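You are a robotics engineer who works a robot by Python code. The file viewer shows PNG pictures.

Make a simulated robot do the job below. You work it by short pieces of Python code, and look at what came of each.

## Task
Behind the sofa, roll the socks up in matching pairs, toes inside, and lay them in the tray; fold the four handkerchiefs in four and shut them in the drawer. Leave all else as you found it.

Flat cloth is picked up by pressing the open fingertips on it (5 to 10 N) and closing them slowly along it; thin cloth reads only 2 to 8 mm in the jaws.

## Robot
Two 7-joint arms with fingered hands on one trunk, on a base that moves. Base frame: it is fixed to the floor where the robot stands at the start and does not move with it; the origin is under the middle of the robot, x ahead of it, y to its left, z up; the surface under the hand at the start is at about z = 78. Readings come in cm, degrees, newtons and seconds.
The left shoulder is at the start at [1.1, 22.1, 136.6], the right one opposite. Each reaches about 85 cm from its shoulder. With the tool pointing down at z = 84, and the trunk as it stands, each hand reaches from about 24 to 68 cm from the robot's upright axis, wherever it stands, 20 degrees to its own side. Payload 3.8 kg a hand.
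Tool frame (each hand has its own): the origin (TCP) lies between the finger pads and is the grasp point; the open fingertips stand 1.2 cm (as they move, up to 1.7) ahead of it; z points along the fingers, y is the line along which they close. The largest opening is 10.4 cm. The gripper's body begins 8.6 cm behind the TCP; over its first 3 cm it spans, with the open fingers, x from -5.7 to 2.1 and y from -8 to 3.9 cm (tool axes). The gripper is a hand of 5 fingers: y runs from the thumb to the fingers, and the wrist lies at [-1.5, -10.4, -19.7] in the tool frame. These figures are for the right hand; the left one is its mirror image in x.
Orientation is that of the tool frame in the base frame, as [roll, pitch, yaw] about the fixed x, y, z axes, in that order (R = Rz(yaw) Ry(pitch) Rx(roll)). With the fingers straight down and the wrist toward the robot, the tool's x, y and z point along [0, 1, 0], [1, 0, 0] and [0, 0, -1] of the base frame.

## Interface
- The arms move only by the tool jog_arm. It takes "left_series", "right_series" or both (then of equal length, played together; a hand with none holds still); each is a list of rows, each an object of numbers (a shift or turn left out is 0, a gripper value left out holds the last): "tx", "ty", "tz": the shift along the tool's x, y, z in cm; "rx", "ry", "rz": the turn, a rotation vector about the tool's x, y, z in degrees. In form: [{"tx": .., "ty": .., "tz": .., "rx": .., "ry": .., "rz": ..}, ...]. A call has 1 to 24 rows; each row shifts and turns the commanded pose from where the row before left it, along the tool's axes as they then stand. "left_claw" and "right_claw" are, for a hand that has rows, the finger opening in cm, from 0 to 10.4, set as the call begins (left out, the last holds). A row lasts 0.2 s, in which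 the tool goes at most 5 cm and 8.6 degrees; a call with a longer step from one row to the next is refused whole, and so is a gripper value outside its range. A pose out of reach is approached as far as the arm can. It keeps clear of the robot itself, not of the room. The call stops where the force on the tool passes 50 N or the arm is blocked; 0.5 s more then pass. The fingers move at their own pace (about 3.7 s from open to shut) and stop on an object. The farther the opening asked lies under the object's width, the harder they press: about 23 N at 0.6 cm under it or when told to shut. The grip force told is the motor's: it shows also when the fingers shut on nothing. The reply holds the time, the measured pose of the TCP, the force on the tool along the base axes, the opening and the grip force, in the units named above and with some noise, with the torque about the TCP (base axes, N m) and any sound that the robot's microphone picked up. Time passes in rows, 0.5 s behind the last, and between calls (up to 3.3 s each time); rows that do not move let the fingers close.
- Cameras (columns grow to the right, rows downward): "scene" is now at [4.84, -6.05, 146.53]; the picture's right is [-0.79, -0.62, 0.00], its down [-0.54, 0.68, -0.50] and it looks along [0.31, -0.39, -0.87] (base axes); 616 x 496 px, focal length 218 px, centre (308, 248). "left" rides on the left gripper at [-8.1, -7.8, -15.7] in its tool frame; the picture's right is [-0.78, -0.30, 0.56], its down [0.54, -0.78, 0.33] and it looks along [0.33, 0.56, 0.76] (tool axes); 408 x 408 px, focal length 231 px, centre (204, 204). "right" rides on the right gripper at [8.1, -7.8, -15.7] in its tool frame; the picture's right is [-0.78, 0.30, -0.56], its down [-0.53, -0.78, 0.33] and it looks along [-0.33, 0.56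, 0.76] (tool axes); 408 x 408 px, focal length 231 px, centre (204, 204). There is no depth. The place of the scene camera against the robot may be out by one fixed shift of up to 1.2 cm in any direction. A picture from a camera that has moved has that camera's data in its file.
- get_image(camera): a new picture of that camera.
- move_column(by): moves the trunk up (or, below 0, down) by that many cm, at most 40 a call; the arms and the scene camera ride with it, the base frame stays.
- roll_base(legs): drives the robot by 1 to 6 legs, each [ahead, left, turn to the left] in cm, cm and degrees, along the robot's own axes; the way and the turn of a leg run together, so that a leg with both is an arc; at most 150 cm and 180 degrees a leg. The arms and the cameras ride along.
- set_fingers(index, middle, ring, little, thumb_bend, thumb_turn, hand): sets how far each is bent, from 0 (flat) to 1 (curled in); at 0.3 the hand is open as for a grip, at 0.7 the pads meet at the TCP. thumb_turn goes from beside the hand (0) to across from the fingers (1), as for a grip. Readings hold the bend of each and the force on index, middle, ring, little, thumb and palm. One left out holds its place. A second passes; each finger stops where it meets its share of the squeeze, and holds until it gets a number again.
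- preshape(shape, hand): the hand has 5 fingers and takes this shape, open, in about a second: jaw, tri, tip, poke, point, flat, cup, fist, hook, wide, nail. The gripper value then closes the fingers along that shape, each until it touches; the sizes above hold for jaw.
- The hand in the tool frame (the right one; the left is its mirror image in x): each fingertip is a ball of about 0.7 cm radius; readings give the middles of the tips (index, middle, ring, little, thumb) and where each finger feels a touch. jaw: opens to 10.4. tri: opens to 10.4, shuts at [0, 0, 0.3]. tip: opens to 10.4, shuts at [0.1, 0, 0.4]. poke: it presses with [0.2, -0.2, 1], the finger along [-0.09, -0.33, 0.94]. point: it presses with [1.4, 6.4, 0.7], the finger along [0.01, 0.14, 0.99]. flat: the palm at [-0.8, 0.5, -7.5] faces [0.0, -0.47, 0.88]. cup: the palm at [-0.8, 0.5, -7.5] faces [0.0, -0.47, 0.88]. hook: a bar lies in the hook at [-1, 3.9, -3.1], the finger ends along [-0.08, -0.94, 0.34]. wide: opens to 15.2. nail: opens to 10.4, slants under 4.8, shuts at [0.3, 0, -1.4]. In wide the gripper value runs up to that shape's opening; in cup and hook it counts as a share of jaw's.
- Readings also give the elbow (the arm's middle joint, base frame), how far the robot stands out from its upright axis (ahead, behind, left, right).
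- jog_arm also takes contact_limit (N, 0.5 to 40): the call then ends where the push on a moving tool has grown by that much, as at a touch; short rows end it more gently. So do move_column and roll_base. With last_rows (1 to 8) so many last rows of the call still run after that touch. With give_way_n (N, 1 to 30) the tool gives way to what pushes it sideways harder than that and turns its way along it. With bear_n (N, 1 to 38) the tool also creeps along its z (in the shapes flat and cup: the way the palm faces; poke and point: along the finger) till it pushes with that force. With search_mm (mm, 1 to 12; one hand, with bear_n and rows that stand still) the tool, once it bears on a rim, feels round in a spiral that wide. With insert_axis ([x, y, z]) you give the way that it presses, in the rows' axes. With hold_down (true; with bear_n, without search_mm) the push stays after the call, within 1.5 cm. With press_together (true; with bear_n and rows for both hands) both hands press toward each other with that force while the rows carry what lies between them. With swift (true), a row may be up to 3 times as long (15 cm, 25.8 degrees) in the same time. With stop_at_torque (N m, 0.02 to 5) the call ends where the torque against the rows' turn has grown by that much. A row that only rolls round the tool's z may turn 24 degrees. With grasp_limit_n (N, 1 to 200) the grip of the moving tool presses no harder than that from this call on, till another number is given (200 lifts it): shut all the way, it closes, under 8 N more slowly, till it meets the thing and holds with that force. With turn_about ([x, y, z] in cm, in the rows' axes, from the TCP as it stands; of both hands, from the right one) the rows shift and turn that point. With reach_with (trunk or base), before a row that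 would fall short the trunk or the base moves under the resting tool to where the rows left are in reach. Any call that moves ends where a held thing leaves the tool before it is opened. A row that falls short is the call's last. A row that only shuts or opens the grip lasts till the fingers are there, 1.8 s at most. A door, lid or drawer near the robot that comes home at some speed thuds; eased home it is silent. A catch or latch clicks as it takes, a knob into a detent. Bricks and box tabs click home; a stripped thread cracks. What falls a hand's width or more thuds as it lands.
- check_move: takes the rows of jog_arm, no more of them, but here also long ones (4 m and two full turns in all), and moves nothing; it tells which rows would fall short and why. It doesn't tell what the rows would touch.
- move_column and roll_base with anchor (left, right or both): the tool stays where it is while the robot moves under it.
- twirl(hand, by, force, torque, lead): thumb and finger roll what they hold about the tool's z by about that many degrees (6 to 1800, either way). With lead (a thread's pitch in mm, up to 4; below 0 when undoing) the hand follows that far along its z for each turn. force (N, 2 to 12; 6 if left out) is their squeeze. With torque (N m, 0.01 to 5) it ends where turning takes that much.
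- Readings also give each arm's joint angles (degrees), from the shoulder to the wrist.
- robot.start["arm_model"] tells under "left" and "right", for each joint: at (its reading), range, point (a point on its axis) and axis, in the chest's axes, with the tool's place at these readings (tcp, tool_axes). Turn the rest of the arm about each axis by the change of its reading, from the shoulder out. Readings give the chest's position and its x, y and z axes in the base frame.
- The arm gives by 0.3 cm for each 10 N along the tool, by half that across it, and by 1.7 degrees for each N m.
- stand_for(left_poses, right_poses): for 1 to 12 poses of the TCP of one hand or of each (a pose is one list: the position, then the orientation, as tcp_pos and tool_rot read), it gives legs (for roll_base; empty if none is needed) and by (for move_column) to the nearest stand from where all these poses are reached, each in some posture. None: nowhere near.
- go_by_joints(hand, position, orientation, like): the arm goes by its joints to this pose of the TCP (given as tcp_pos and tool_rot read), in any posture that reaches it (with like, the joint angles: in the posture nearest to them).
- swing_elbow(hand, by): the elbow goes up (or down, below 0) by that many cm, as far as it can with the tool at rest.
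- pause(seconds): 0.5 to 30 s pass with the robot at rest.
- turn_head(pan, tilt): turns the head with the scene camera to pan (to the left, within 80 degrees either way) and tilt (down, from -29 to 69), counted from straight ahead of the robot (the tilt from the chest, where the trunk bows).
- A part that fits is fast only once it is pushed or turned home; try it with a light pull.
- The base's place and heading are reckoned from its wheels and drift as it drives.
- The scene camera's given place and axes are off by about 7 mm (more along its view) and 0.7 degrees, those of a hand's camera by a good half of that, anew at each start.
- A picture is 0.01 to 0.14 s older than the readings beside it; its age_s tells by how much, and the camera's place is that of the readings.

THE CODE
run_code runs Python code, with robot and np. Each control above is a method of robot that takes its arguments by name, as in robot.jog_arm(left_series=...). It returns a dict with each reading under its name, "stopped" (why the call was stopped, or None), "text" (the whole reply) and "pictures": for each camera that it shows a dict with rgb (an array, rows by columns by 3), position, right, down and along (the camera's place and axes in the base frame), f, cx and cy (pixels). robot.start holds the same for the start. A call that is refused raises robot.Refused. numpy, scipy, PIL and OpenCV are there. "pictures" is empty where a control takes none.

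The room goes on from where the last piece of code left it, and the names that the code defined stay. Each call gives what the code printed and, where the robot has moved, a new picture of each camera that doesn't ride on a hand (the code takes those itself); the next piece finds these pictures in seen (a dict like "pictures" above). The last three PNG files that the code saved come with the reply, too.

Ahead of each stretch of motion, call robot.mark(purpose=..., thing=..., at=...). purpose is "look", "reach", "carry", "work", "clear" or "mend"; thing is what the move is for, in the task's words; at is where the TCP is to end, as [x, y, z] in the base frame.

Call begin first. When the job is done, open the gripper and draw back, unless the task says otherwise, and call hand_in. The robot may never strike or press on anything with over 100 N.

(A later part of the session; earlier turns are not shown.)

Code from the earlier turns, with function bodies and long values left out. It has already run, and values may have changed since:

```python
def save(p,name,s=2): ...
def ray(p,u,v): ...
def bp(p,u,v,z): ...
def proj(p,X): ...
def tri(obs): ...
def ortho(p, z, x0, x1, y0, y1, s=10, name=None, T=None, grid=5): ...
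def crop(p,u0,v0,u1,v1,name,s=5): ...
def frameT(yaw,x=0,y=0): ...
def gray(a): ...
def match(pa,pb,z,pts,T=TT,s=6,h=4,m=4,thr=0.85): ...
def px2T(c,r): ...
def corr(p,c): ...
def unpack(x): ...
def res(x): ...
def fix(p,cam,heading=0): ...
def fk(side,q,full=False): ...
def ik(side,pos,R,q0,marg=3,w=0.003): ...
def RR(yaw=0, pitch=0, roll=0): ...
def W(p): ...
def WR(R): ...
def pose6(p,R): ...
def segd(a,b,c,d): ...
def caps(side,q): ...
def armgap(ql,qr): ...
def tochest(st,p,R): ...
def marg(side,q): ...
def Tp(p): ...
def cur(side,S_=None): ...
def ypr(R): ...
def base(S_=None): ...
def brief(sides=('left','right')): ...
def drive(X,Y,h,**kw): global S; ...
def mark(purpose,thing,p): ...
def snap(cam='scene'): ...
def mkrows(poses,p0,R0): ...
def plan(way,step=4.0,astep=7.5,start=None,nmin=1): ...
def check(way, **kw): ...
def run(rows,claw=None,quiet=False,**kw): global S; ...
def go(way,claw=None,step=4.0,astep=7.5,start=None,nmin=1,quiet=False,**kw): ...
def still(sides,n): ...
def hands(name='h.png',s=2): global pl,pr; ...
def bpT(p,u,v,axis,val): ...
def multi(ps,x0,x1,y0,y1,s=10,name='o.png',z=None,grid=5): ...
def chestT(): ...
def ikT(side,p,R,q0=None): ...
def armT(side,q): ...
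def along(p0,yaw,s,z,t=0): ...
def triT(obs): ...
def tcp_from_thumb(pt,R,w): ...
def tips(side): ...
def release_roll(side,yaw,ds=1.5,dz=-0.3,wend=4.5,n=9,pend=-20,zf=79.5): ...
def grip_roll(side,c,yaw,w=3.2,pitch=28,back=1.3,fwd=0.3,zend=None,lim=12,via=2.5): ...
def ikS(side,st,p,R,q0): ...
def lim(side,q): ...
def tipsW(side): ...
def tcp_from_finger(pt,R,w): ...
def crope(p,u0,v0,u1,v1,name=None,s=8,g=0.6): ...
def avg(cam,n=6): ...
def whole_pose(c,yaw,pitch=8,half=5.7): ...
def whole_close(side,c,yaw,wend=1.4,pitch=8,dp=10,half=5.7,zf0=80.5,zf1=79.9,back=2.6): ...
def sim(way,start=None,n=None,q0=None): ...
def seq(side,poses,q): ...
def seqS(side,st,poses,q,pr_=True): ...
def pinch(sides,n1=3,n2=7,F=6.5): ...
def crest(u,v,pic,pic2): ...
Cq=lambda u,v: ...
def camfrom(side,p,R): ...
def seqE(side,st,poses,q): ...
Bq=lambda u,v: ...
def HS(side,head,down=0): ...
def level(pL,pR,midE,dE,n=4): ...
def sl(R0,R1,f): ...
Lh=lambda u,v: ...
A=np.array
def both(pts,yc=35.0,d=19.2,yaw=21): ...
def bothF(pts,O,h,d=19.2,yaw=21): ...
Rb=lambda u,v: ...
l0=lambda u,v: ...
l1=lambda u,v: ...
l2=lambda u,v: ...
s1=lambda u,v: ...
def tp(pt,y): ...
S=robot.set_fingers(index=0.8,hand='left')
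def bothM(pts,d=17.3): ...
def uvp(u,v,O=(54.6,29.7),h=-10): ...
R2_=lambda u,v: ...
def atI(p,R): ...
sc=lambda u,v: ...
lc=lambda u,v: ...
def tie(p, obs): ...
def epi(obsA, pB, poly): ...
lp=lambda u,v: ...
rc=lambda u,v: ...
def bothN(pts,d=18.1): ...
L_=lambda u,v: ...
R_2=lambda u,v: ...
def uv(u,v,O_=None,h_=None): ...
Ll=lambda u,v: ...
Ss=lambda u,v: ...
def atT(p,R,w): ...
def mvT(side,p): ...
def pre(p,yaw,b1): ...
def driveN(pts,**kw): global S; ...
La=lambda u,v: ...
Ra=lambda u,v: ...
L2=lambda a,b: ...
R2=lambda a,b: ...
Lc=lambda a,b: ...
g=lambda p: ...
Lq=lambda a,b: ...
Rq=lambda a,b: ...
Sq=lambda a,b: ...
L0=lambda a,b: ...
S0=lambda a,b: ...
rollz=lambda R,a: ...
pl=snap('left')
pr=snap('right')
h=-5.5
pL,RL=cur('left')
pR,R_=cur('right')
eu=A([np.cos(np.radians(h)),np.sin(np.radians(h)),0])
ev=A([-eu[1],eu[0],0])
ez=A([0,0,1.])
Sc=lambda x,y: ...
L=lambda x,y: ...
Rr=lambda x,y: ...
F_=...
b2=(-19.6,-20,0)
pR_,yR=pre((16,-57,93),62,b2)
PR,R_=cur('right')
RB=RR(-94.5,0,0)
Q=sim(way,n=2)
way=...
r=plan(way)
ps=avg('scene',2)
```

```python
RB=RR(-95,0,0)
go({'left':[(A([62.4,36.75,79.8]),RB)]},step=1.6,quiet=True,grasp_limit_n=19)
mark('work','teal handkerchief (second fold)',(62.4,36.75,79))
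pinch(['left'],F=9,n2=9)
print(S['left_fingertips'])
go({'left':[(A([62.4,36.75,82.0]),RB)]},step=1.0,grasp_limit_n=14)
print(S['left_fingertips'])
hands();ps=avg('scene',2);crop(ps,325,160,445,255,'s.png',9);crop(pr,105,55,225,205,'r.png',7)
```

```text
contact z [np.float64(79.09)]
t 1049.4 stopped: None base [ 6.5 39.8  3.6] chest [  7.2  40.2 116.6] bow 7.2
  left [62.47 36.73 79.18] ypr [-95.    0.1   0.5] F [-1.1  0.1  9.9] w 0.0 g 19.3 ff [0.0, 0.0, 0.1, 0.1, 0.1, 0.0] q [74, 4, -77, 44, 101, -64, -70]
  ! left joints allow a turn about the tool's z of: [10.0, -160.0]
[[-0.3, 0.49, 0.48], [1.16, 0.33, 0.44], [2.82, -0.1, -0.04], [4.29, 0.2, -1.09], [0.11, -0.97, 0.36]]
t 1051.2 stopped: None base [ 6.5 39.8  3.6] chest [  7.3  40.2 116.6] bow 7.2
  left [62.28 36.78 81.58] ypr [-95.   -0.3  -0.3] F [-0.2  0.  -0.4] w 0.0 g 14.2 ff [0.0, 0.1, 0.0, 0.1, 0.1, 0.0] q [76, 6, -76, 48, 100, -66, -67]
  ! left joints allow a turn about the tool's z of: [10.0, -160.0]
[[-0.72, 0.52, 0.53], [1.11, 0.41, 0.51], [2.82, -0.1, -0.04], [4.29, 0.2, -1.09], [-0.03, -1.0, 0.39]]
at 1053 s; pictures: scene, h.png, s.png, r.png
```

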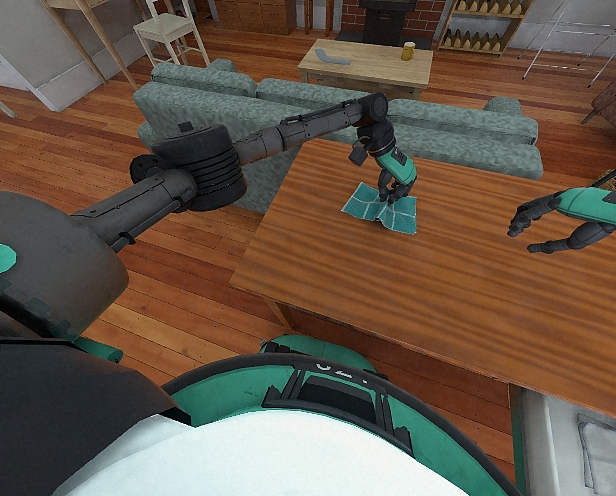

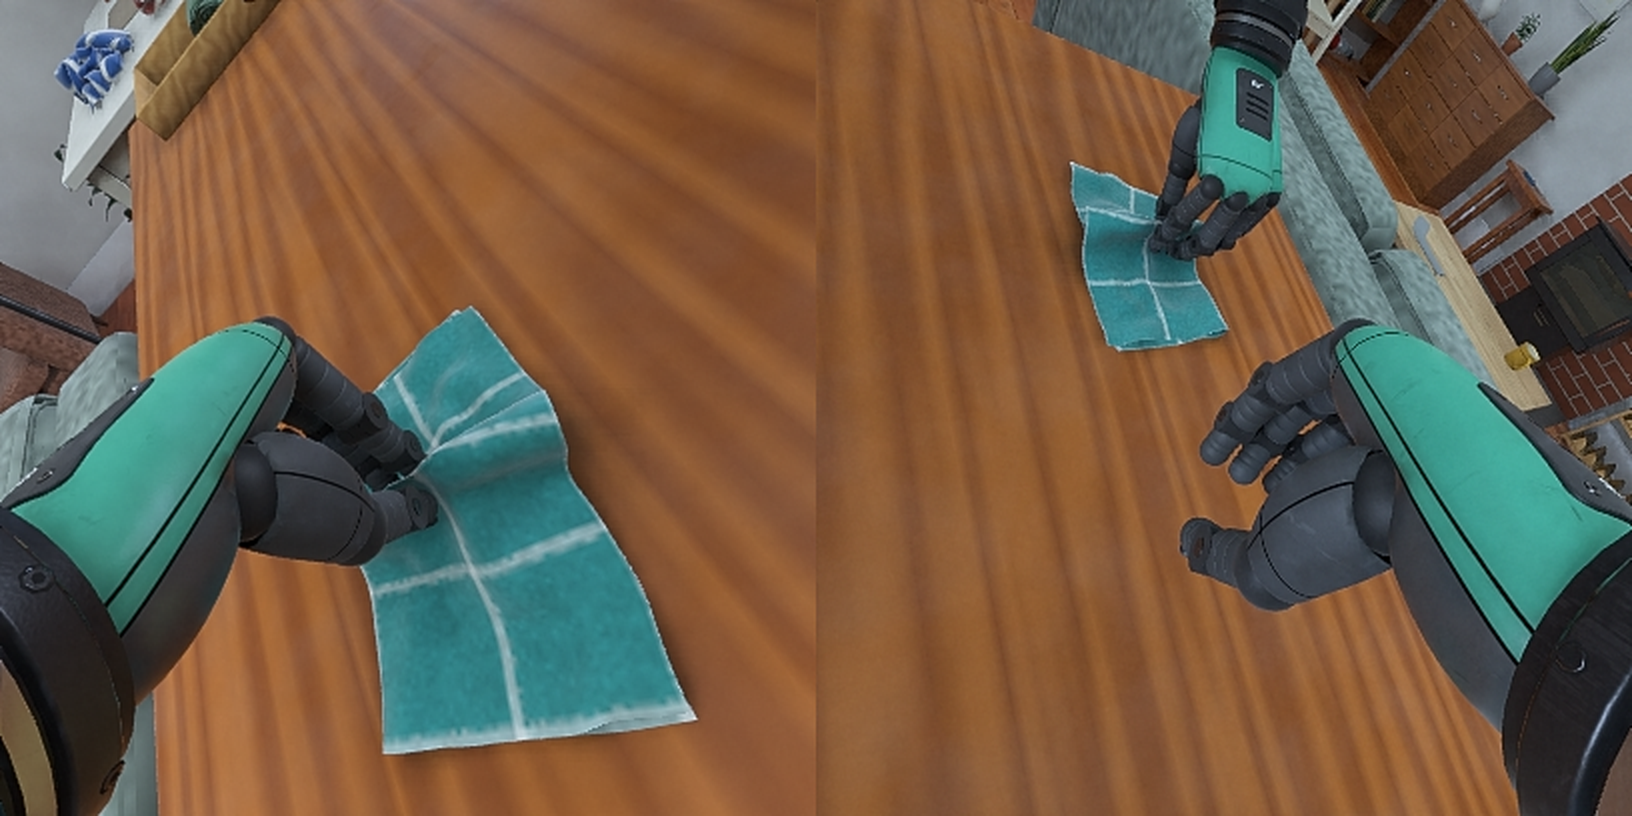

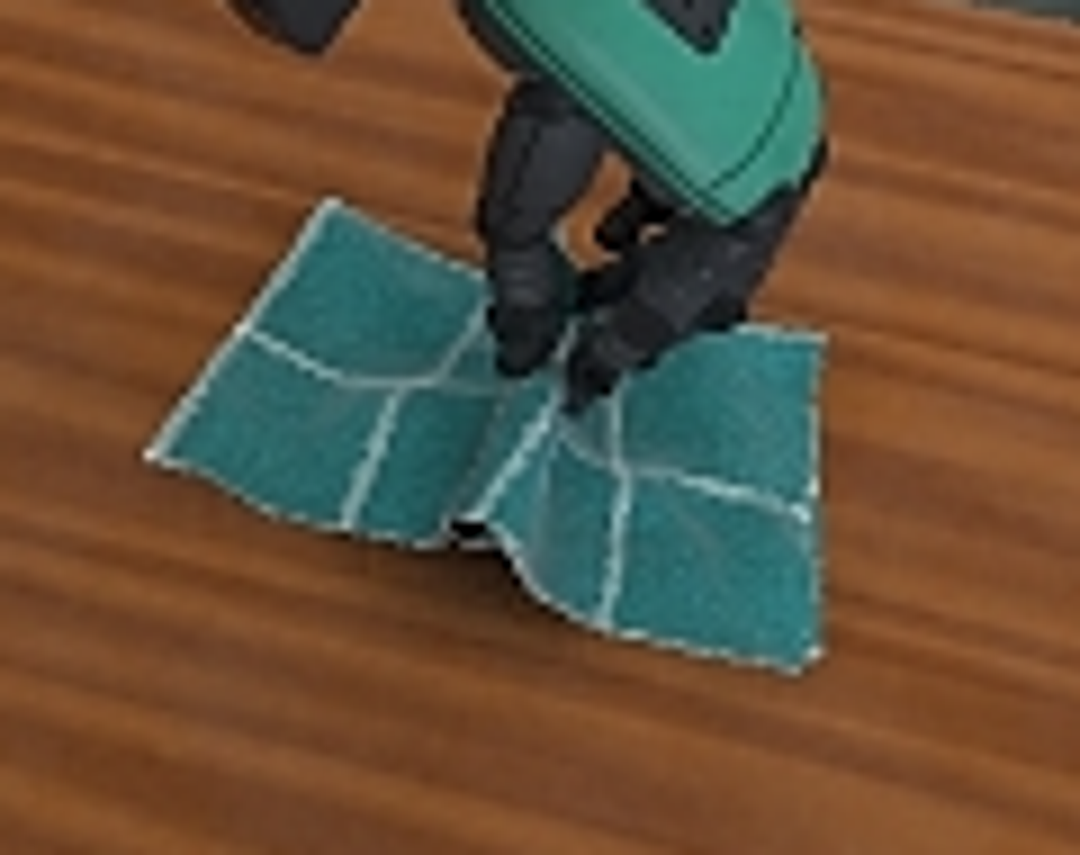

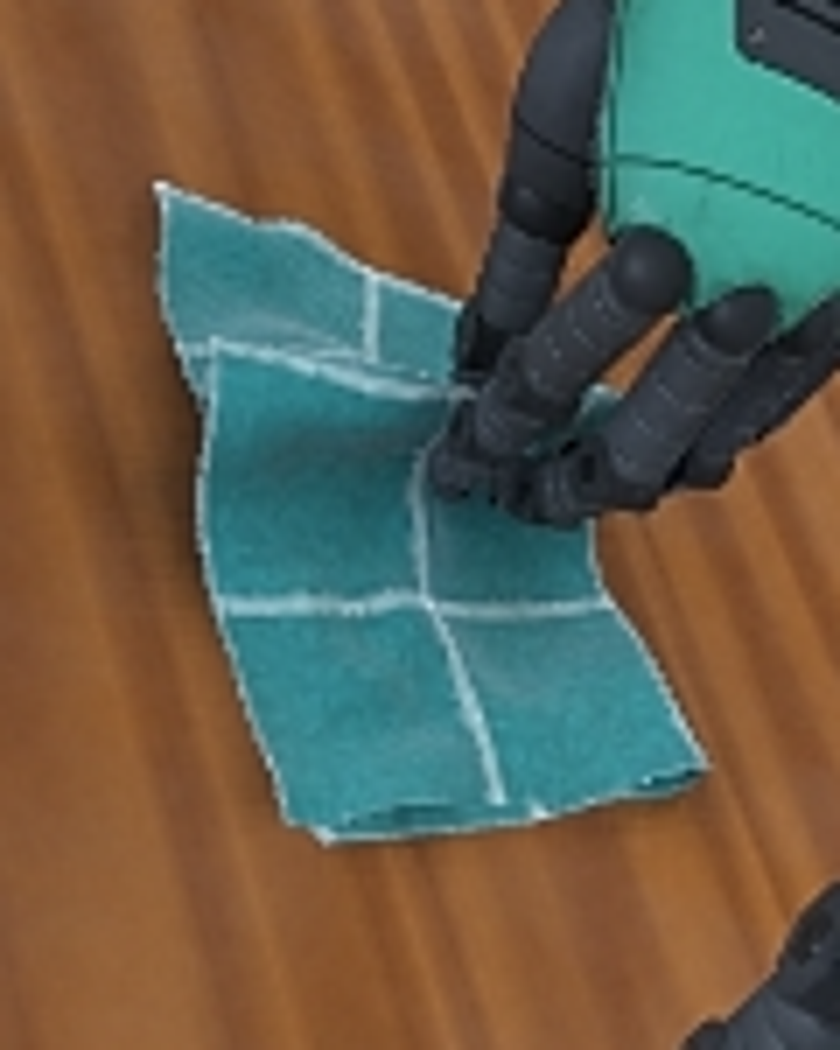

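```python
PR,R_=cur('right')
way={'left':[(A([62.3,36.8,86]),RB),(A([61.7,36.9,90]),RB),(A([60,37.2,93.2]),RR(-90,0))],'right':[(PR+(pR_-PR)*f,sl(R_,RR(yR,-2),f)) for f in (0.3,0.65,1)]}
r=plan(way);print(robot.check_move(left_series=r['left'],right_series=r['right'])['text'][:120])
mark('carry','teal handkerchief',(20.7,-29,69.5))
go(way,step=2.0)
print(S['left_fingertips'])
ps=snap('scene');hands();crop(ps,320,120,450,250,'s.png',8);crop(pr,40,20,200,180,'r.png',6)
```

```text
every row is in reach
left fingertips at the last pose, as now bent (base frame): [[68.3, 14.6, 92.6], [70.0, 14.1, 92.6
t 1054.8 stopped: None base [ 6.5 39.8  3.6] chest [  7.3  40.1 116.6] bow 7.2
  left [60.07 37.23 93.12] ypr [-90.    0.3  -0.3] F [-0.4 -0.3 -0.3] w 0.0 g 13.9 ff [0.1, 0.1, 0.0, 0.1, 0.1, 0.0] q [83, 16, -74, 71, 99, -69, -46]
  right [44.38  5.11 92.95] ypr [65.6 -1.9 -0.1] F [-0.   0.3  0. ] w 2.14 g 0.1 ff [0.0, 0.0, 0.0, 0.0, 0.0, 0.0] q [35, 114, -47, 119, 139, -48, -72]
  ! left joints allow a turn about the tool's z of: [40.0, -180.0]
  ! right joints allow a turn about the tool's z of: [50.0, -150.0]
[[-0.72, 0.52, 0.53], [1.11, 0.41, 0.51], [2.82, -0.1, -0.04], [4.29, 0.2, -1.09], [-0.03, -1.0, 0.39]]
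at 1057 s; pictures: scene, h.png, s.png, r.png
```

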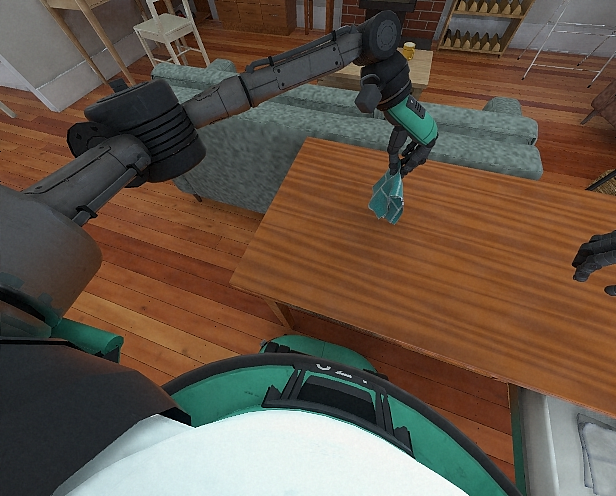

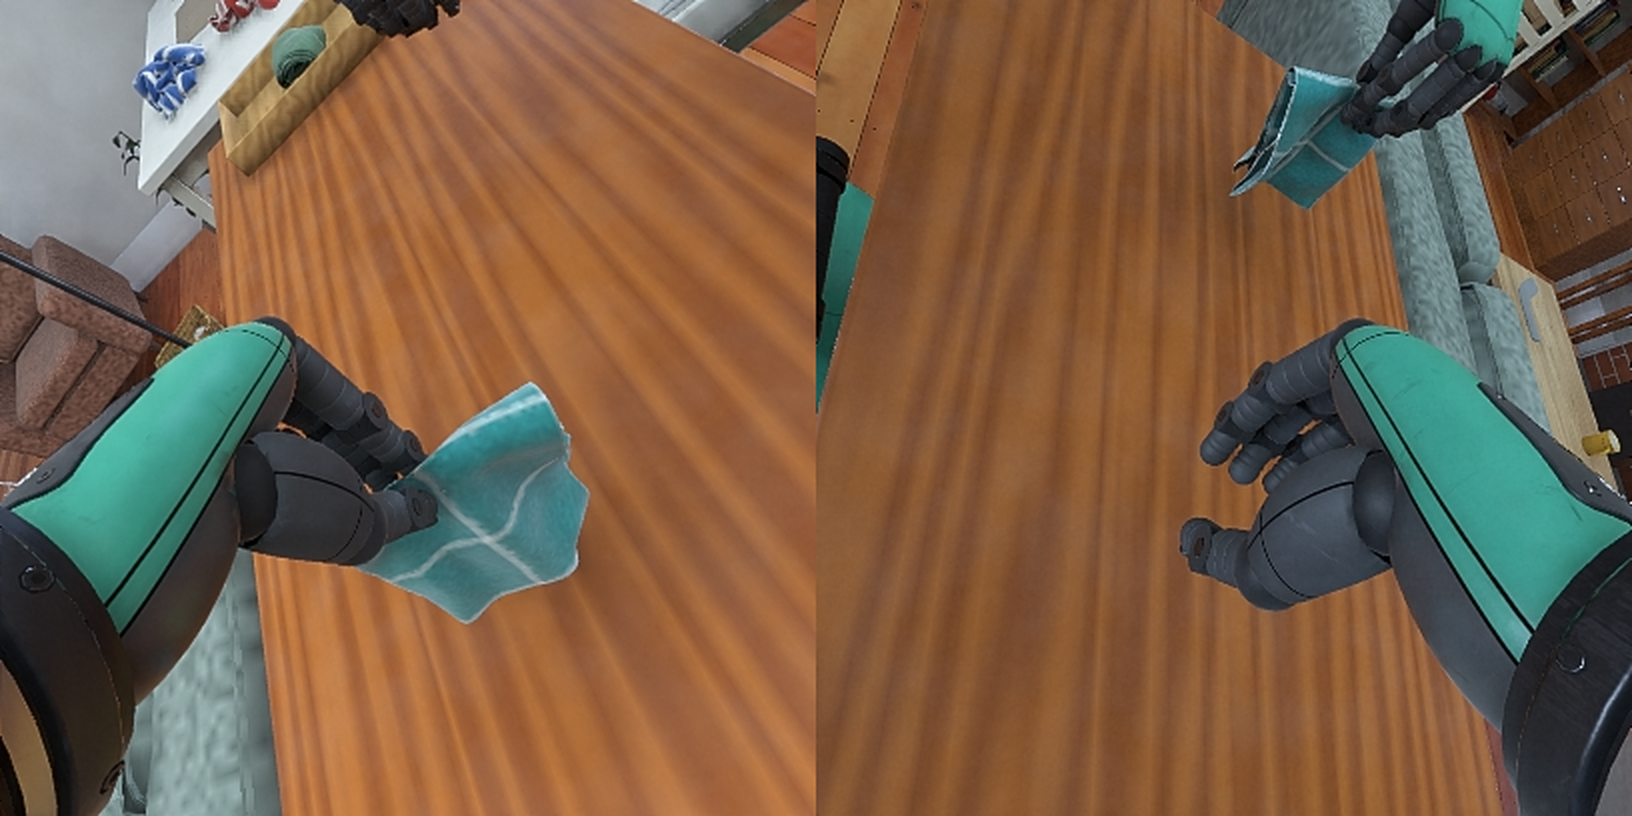

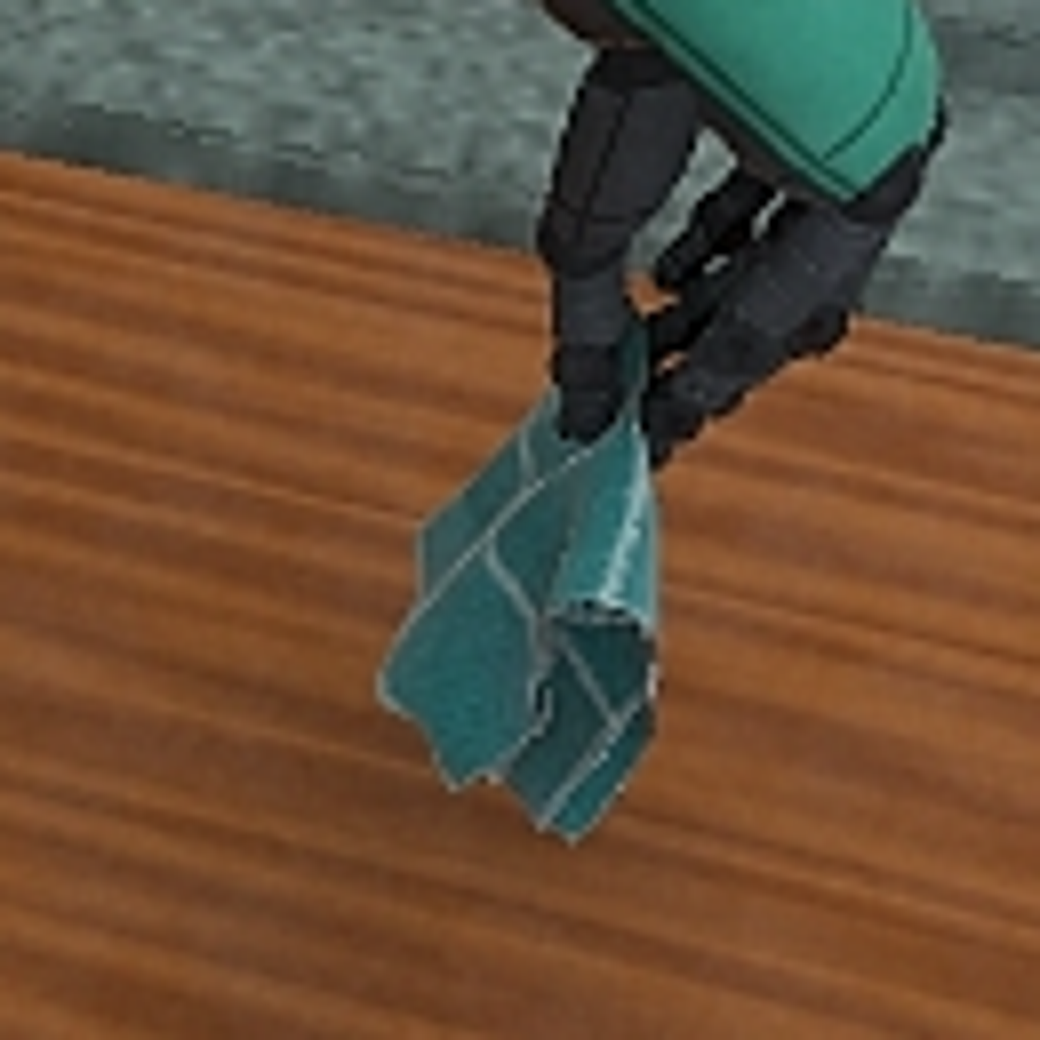

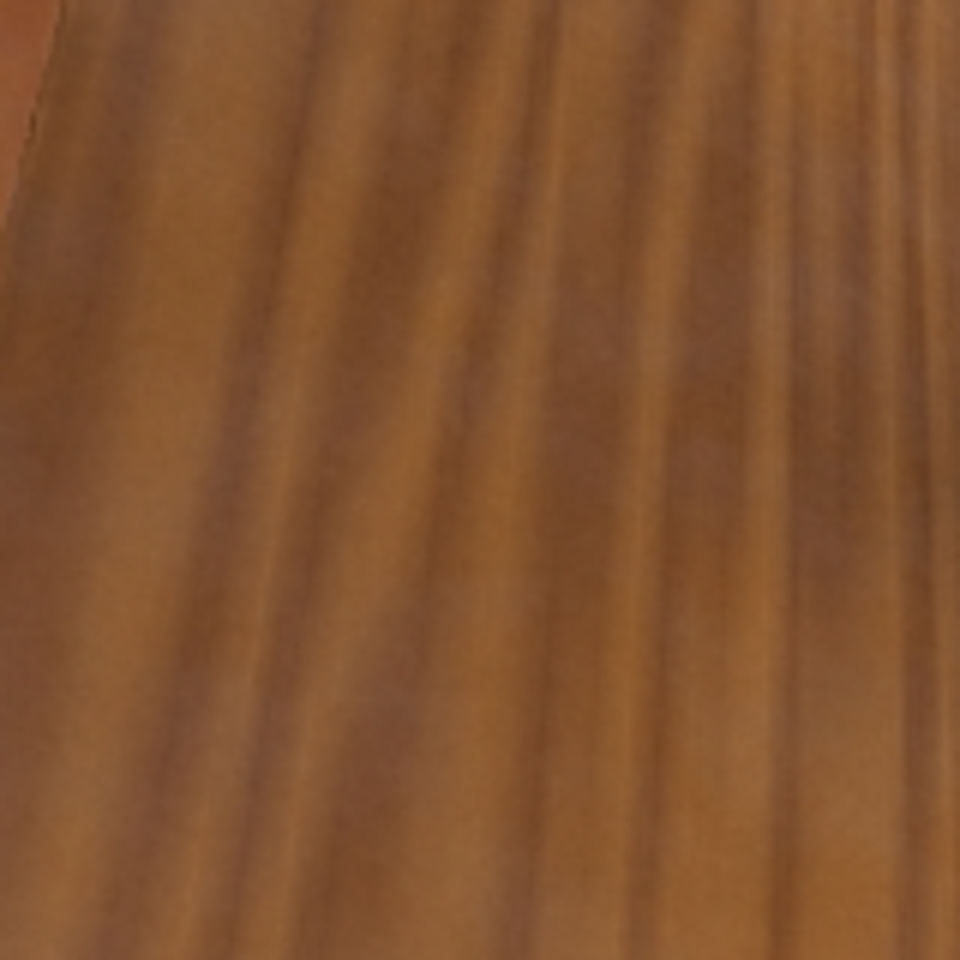

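```python
crop(g(pr),190,20,290,120,'r.png',10);crop(g(pl),165,180,305,320,'l.png',7)
Sc=lambda x,y:(ps,320+x/8,120+y/8);L=lambda x,y:(pl,x/2,y/2);Rr=lambda x,y:(pr,(x-816)/2,y/2)
F_={'A':[Sc(378,690),L(468,623)],'B':[Sc(455,790),L(577,567)],'B2':[Sc(455,790),Rr(1236,166)],'lineend':[Sc(398,700),L(540,582)],'C':[Sc(420,530),L(355,570)],'D':[Sc(572,842),Rr(1230,196)],'ridge':[Sc(605,600),L(535,390),Rr(1295,67)]}
for k,v in F_.items(): print(k,triT(v))
print(bpT(pr,(1308-816)/2,104,1,37).round(1))
```

```text
A (array([70.98, 40.04, 67.53]), np.float64(5.9))
B (array([58.72, 39.03, 76.53]), np.float64(6.5))
B2 (array([54.36, 38.7 , 82.27]), np.float64(0.1))
lineend (array([60.55, 40.53, 78.67]), np.float64(2.3))
C (array([63.47, 40.  , 87.85]), np.float64(35.6))
D (array([53.72, 34.97, 81.98]), np.float64(0.1))
ridge (array([52.89, 37.09, 92.95]), np.float64(11.5))
[62.6 37.  83.1]
at 1057 s; pictures: r.png, l.png
```

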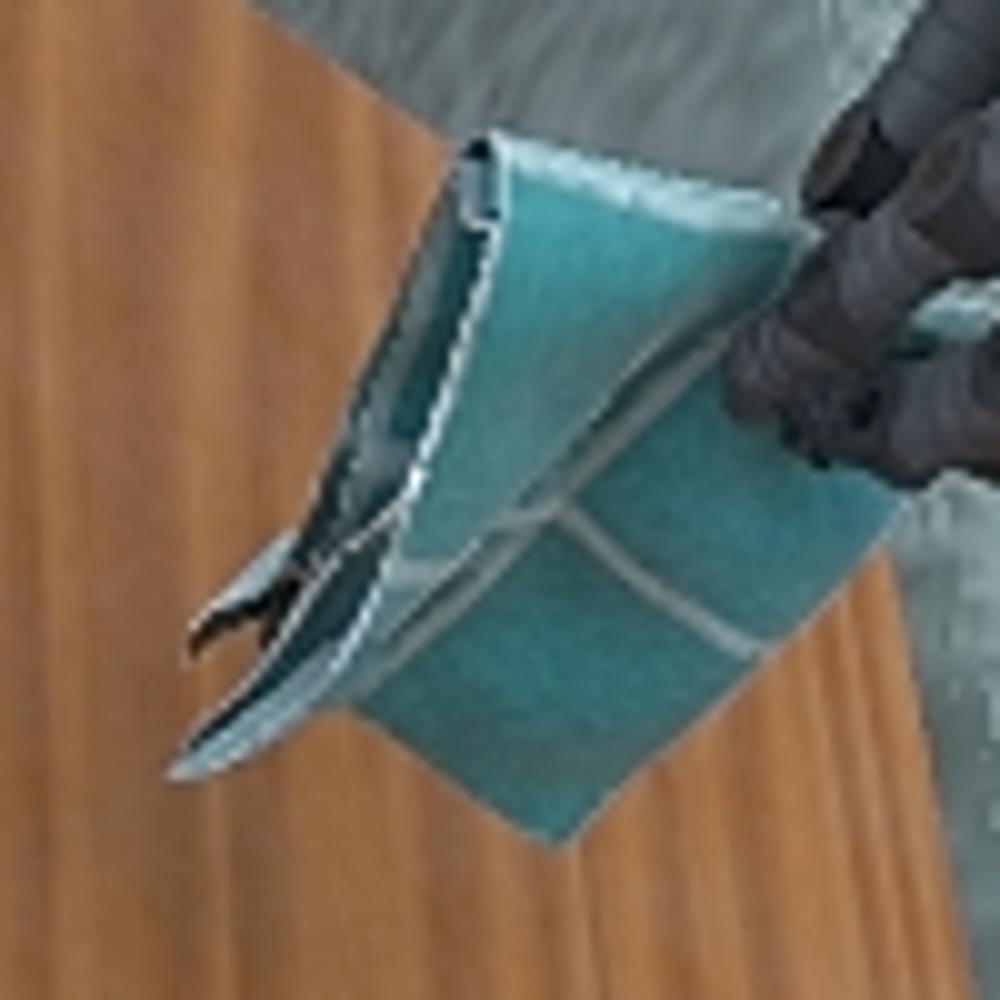

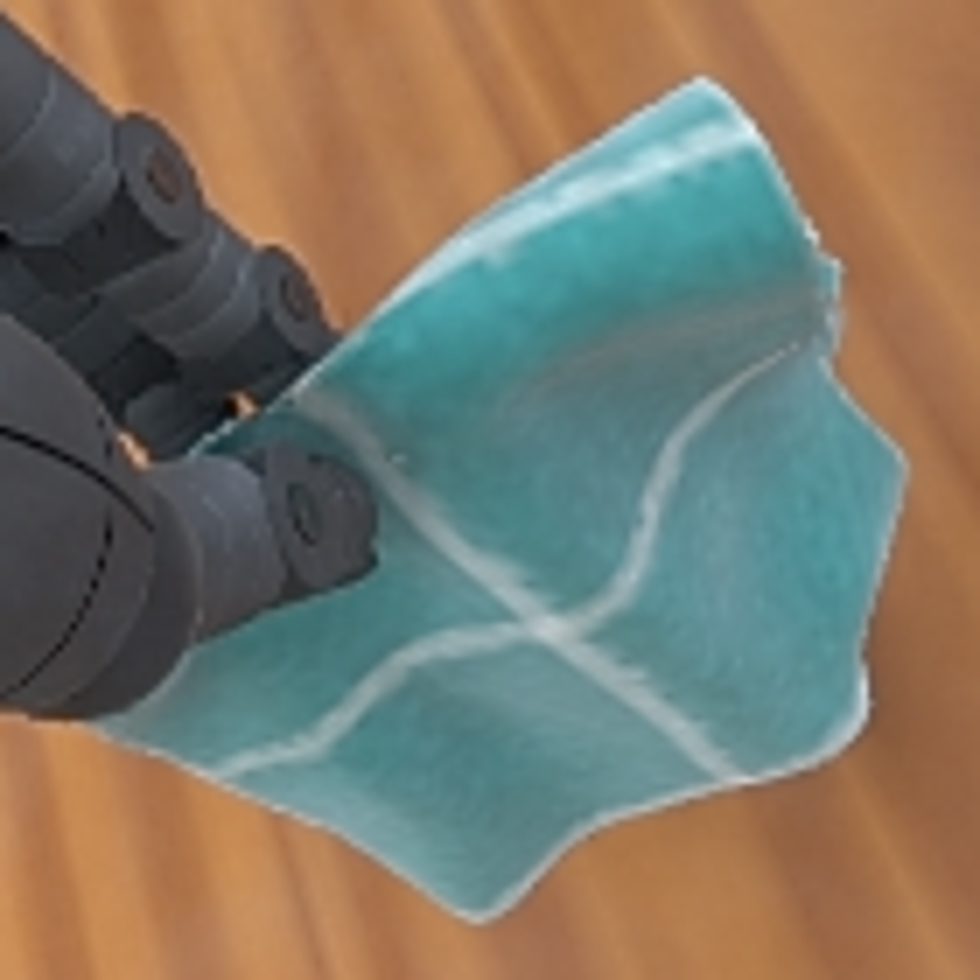

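```python
qL=np.array(S['left_joint angles'],float);qR=np.array(S['right_joint angles'],float)
for b in [(-19.6,-6,0),(-23,-6,0),(-23,-12,0),(-26,-16,0),(-21,0,0)]:
    print(b)
    poses=[(A([b[0]+53.2,b[1]-6,93]),RR(-93,0)),(A([27,-10,92.5]),RR(-70,0)),(A([20,-10,91]),RR(-45,0)),(A([14,-9.5,87]),RR(-20,-2)),(A([9,-9.2,80]),RR(0,-4,3)),(A([9,-9.2,75.5]),RR(0,-4,3)),(A([14,-9.2,72]),RR(0,-6,3)),(A([19,-9.2,69]),RR(0,-8,3)),(A([23,-9.2,66.3]),RR(0,-8,3))]
    seqS('left',b,poses,qL)
    seqS('right',b,[(A([b[0]+35.6,b[1]-37,93]),RR(62,-2)),(A([5,-33,85]),RR(35,25)),(A([-2,-26,78]),RR(15,48)),(A([-2,-23.7,68.2]),RR(15,48)),(A([12,-23.7,68.2]),RR(15,48)),(A([25.9,-23.7,68.2]),RR(15,48))],qR)
```

```text
(-19.6, -6, 0)
   left 0.0/40j2 0.0/40j4 0.0/19j4 0.0/12j4 0.0/6j6 0.0/12j6 0.0/23j6 0.0/32j6 0.0/39j2 [ 53  16 -89  88  17 -76  82]
   right 0.0/25j4 0.9/3j4 10.9/3j4 0.0/16j6 0.0/27j3 0.0/33j3 [  51   51 -114   93  108   67  -37]
(-23, -6, 0)
   left 0.0/40j2 0.0/49j4 0.0/26j4 0.0/17j4 0.0/10j6 0.0/16j6 0.0/26j6 0.0/35j6 0.0/36j2 [ 55  13 -88  81  20 -72  79]
   right 0.0/25j4 0.3/3j4 10.6/3j3 0.0/19j6 0.0/26j3 0.0/32j3 [  54   48 -115   88  110   65  -34]
(-23, -12, 0)
   left 0.0/40j2 0.0/44j4 0.0/20j4 0.0/9j4 0.0/12j4 0.0/17j4 0.0/29j6 0.0/38j6 0.0/45j6 [ 53  24 -86  89  20 -70  76]
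   right 0.0/25j4 2.5/3j4 13.5/3j3 0.0/19j6 0.0/29j3 0.0/36j3 [  52   42 -111   88  114   66  -42]
(-26, -16, 0)
   left 0.0/40j2 0.0/50j4 0.0/24j4 0.0/11j4 0.0/11j4 0.0/17j4 0.0/30j4 0.0/43j6 0.0/50j6 [ 54  28 -83  87  23 -65  71]
   right 0.0/25j4 2.7/3j4 0.0/17j4 0.0/40j6 0.0/45j4 0.0/58j2 [ 30  35 -77  83 101  48 -51]
(-21, 0, 0)
   left 0.0/40j2 0.0/43j2 0.0/30j4 0.0/20j6 0.0/7j6 0.0/13j6 0.0/23j6 0.0/30j2 0.0/26j2 [ 56   3 -91  75  20 -74  83]
   right 0.0/25j4 0.0/9j5 8.9/3j2 14.6/3j3 0.0/17j3 0.0/23j3 [  59   54 -124   89  107   68  -26]
at 1057 s; pictures: none, as the robot has not moved
```

```python
mark('carry','teal handkerchief',(23,-9.2,66.5))
driveN([(-22,26,0),(-23,-8,0)])
print(S['left_fingertips'])
ps=avg('scene',2);hands()
multi([ps,pr],0,32,-48,0,s=16,name='o.png',z=64.6)
```

```text
t 1062.5 stopped: None base [-23.   -8.2   0.2] chest [-22.1  -8.3 116.6] bow 7.2
  left [ 30.37 -14.69  93.11] ypr [-93.8   0.2  -0.1] F [-0.4 -0.3 -0.2] w 0.0 g 13.6 ff [0.1, 0.1, 0.1, 0.0, 0.0, 0.1] q [83, 16, -74, 71, 99, -69, -46]
  right [ 12.6  -45.67  92.97] ypr [61.8 -1.9 -0.1] F [ 0.  -0.1 -0.1] w 2.14 g 0.0 ff [0.0, 0.0, 0.0, 0.0, 0.0, 0.1] q [35, 114, -47, 119, 138, -48, -71]
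[[-0.72, 0.52, 0.53], [1.11, 0.41, 0.51], [2.82, -0.1, -0.04], [4.29, 0.2, -1.09], [-0.03, -1.0, 0.39]]
at 1065 s; pictures: scene, h.png, o.png
```

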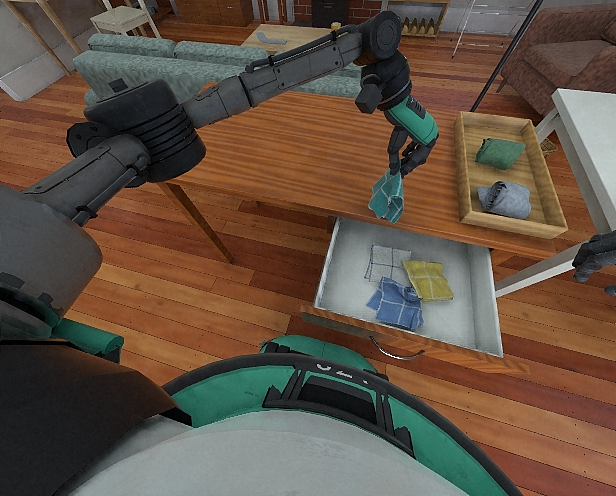

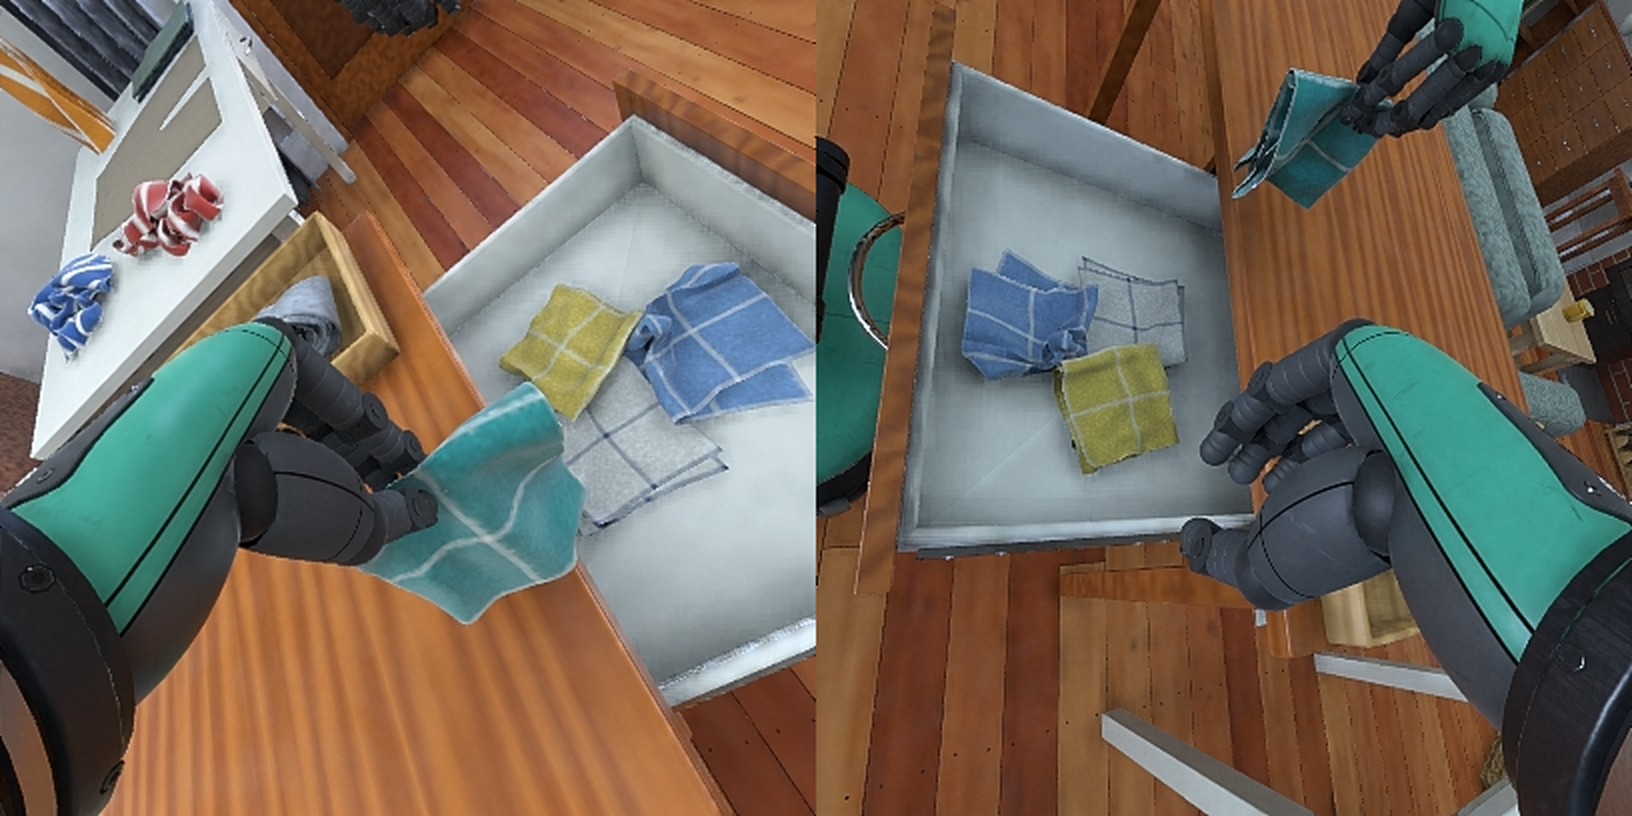

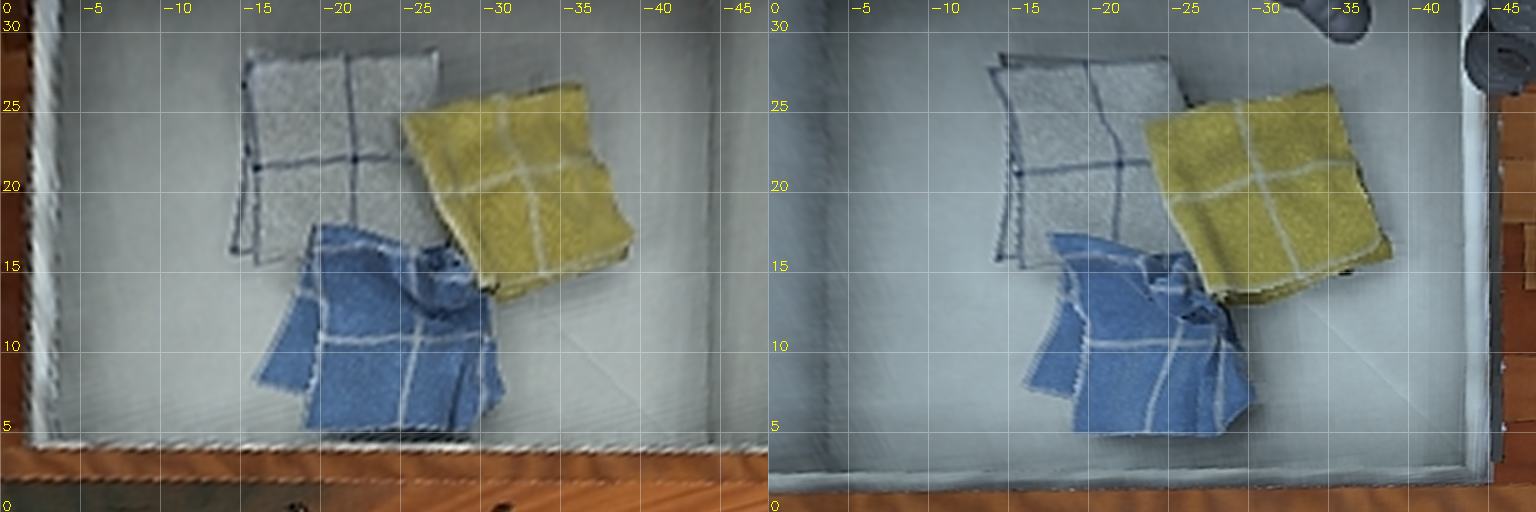

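```python
Yt=-9.1
way={'left':[(A([23,-11.5,92.5]),RR(-62,0)),(A([15.5,-9.8,88]),RR(-28,-1,1)),(A([10,Yt,81]),RR(-2,-2,3)),(A([9,Yt,77]),RR(0,-2,3))]}
w2={'left':[(A([9.8,Yt,75.2]),RR(0,-2,3)),(A([12.5,Yt,74.0]),RR(0,-3,3)),(A([15.5,Yt,72.4]),RR(0,-5,3))]}
w3={'left':[(A([18.6,Yt,70.0]),RR(0,-7,3)),(A([20.6,Yt,67.9]),RR(0,-9,3)),(A([21.3,Yt,66.7]),RR(0,-9,3))]}
al={'left':way['left']+w2['left']+w3['left']}
Q=sim(al,n=2)
r=plan(al,8,20);print(len(r['left']),robot.check_move(left_series=r['left'])['text'][:200])
# table edge and walls as the cameras see them from this stand
print([bpT(pl,x/2,y/2,2,77.7).round(1) for x,y in [(425,292),(600,605),(720,812)]],[bpT(pr,(x-816)/2,y/2,2,77.7).round(1) for x,y in [(1216,160),(1250,480)]])
print('left rim',[bpT(pl,x/2,y/2,2,72.5).round(1) for x,y in [(668,688),(812,620)]],[bpT(pr,(x-816)/2,y/2,2,72.5).round(1) for x,y in [(958,68),(1214,182)]])
```

```text
0 l [ 29. -14.  93.] e0.0 45j2 [ 82  22 -75  82  95 -65 -33] gap 27.4
 2 l [ 25. -12.  93.] e0.0 45j4 [ 82  32 -77  99  82 -59  -7] gap 27.7
 4 l [ 22. -11.  92.] e0.0 31j4 [ 80  37 -79 113  66 -61  19] gap 28.1
 6 l [ 19. -10.  91.] e0.0 21j4 [ 77  38 -80 123  50 -68  43] gap 25.0
 8 l [ 16. -10.  88.] e0.0 15j4 [ 72  36 -83 129  37 -80  63] gap 22.6
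10 l [12. -9. 85.] e0.0 13j4 [ 67  32 -88 131  26 -93  80] gap 21.5
12 l [10. -9. 80.] e0.0 14j6 [  60   27  -94  128   16 -101   93] gap 22.1
14 l [13. -9. 74.] e0.0 24j6 [ 58  26 -96 116  14 -91  93] gap 23.1
16 l [19. -9. 70.] e0.0 36j6 [ 59  23 -93  99  21 -79  86] gap 23.0
17 l [21. -9. 67.] e0.0 43j2 [ 58  20 -93  89  23 -72  82] gap 24.2
17 every row is in reach
left fingertips at the last pose, as now bent (base frame): [[17.2, -16.5, 66.1], [17.7, -14.8, 66.2], [18.0, -13.1, 66.9], [18.9, -11.9, 68.1], [16.1, -15.4, 66.5]]
[array([ 28. , -39.3,  77.7]), array([28.9, -9.2, 77.7]), array([29.1,  0.7, 77.7])] [array([25.9, -7.2, 77.7]), array([ 26. , -41.8,  77.7])]
left rim [array([29. , -4.1, 72.5]), array([20.1, -4.2, 72.5])] [array([ 1.9, -3.9, 72.5]), array([29.3, -4.1, 72.5])]
at 1066 s; pictures: scene
```

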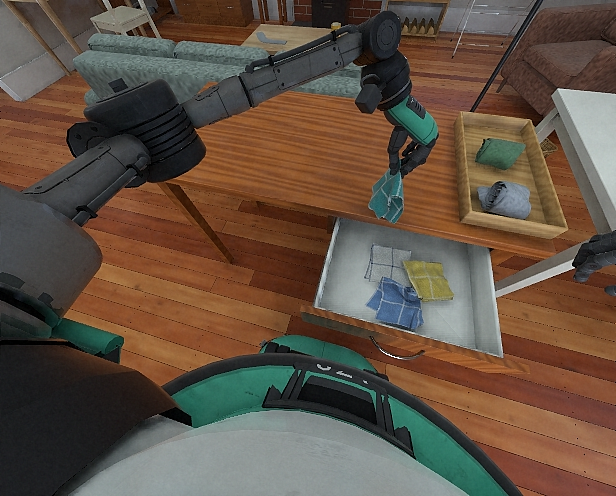

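```python
Yt=-9.75
way={'left':[(A([23,-12,92.5]),RR(-62,0)),(A([15.5,-10.4,88]),RR(-28,-1,1)),(A([10,Yt,81]),RR(-2,-2,3)),(A([9,Yt,76.8]),RR(0,-2,3))]}
mark('carry','teal handkerchief',(21.3,Yt,66.7))
go(way,step=3.0,astep=7)
print(S['left_fingertips'])
ps=snap('scene');hands();crop(g(ps),290,230,420,350,'s.png',8);crop(g(pr),50,0,200,170,'r.png',6)
```

```text
t 1069.0 stopped: None base [-23.   -8.2   0.3] chest [-22.   -8.2 116.6] bow 7.2
  left [ 8.95 -9.73 76.78] ypr [-0.2 -2.2  2.8] F [-0.3 -0.2 -0.2] w 0.0 g 13.8 ff [0.0, 0.0, 0.1, 0.0, 0.2, 0.0] q [62, 24, -100, 124, 16, -98, 99]
  ! left joints allow a turn about the tool's z of: [90.0, -70.0]
[[-0.72, 0.52, 0.53], [1.11, 0.41, 0.51], [2.82, -0.1, -0.04], [4.29, 0.2, -1.09], [-0.03, -1.0, 0.39]]
at 1071 s; pictures: scene, h.png, s.png, r.png
```

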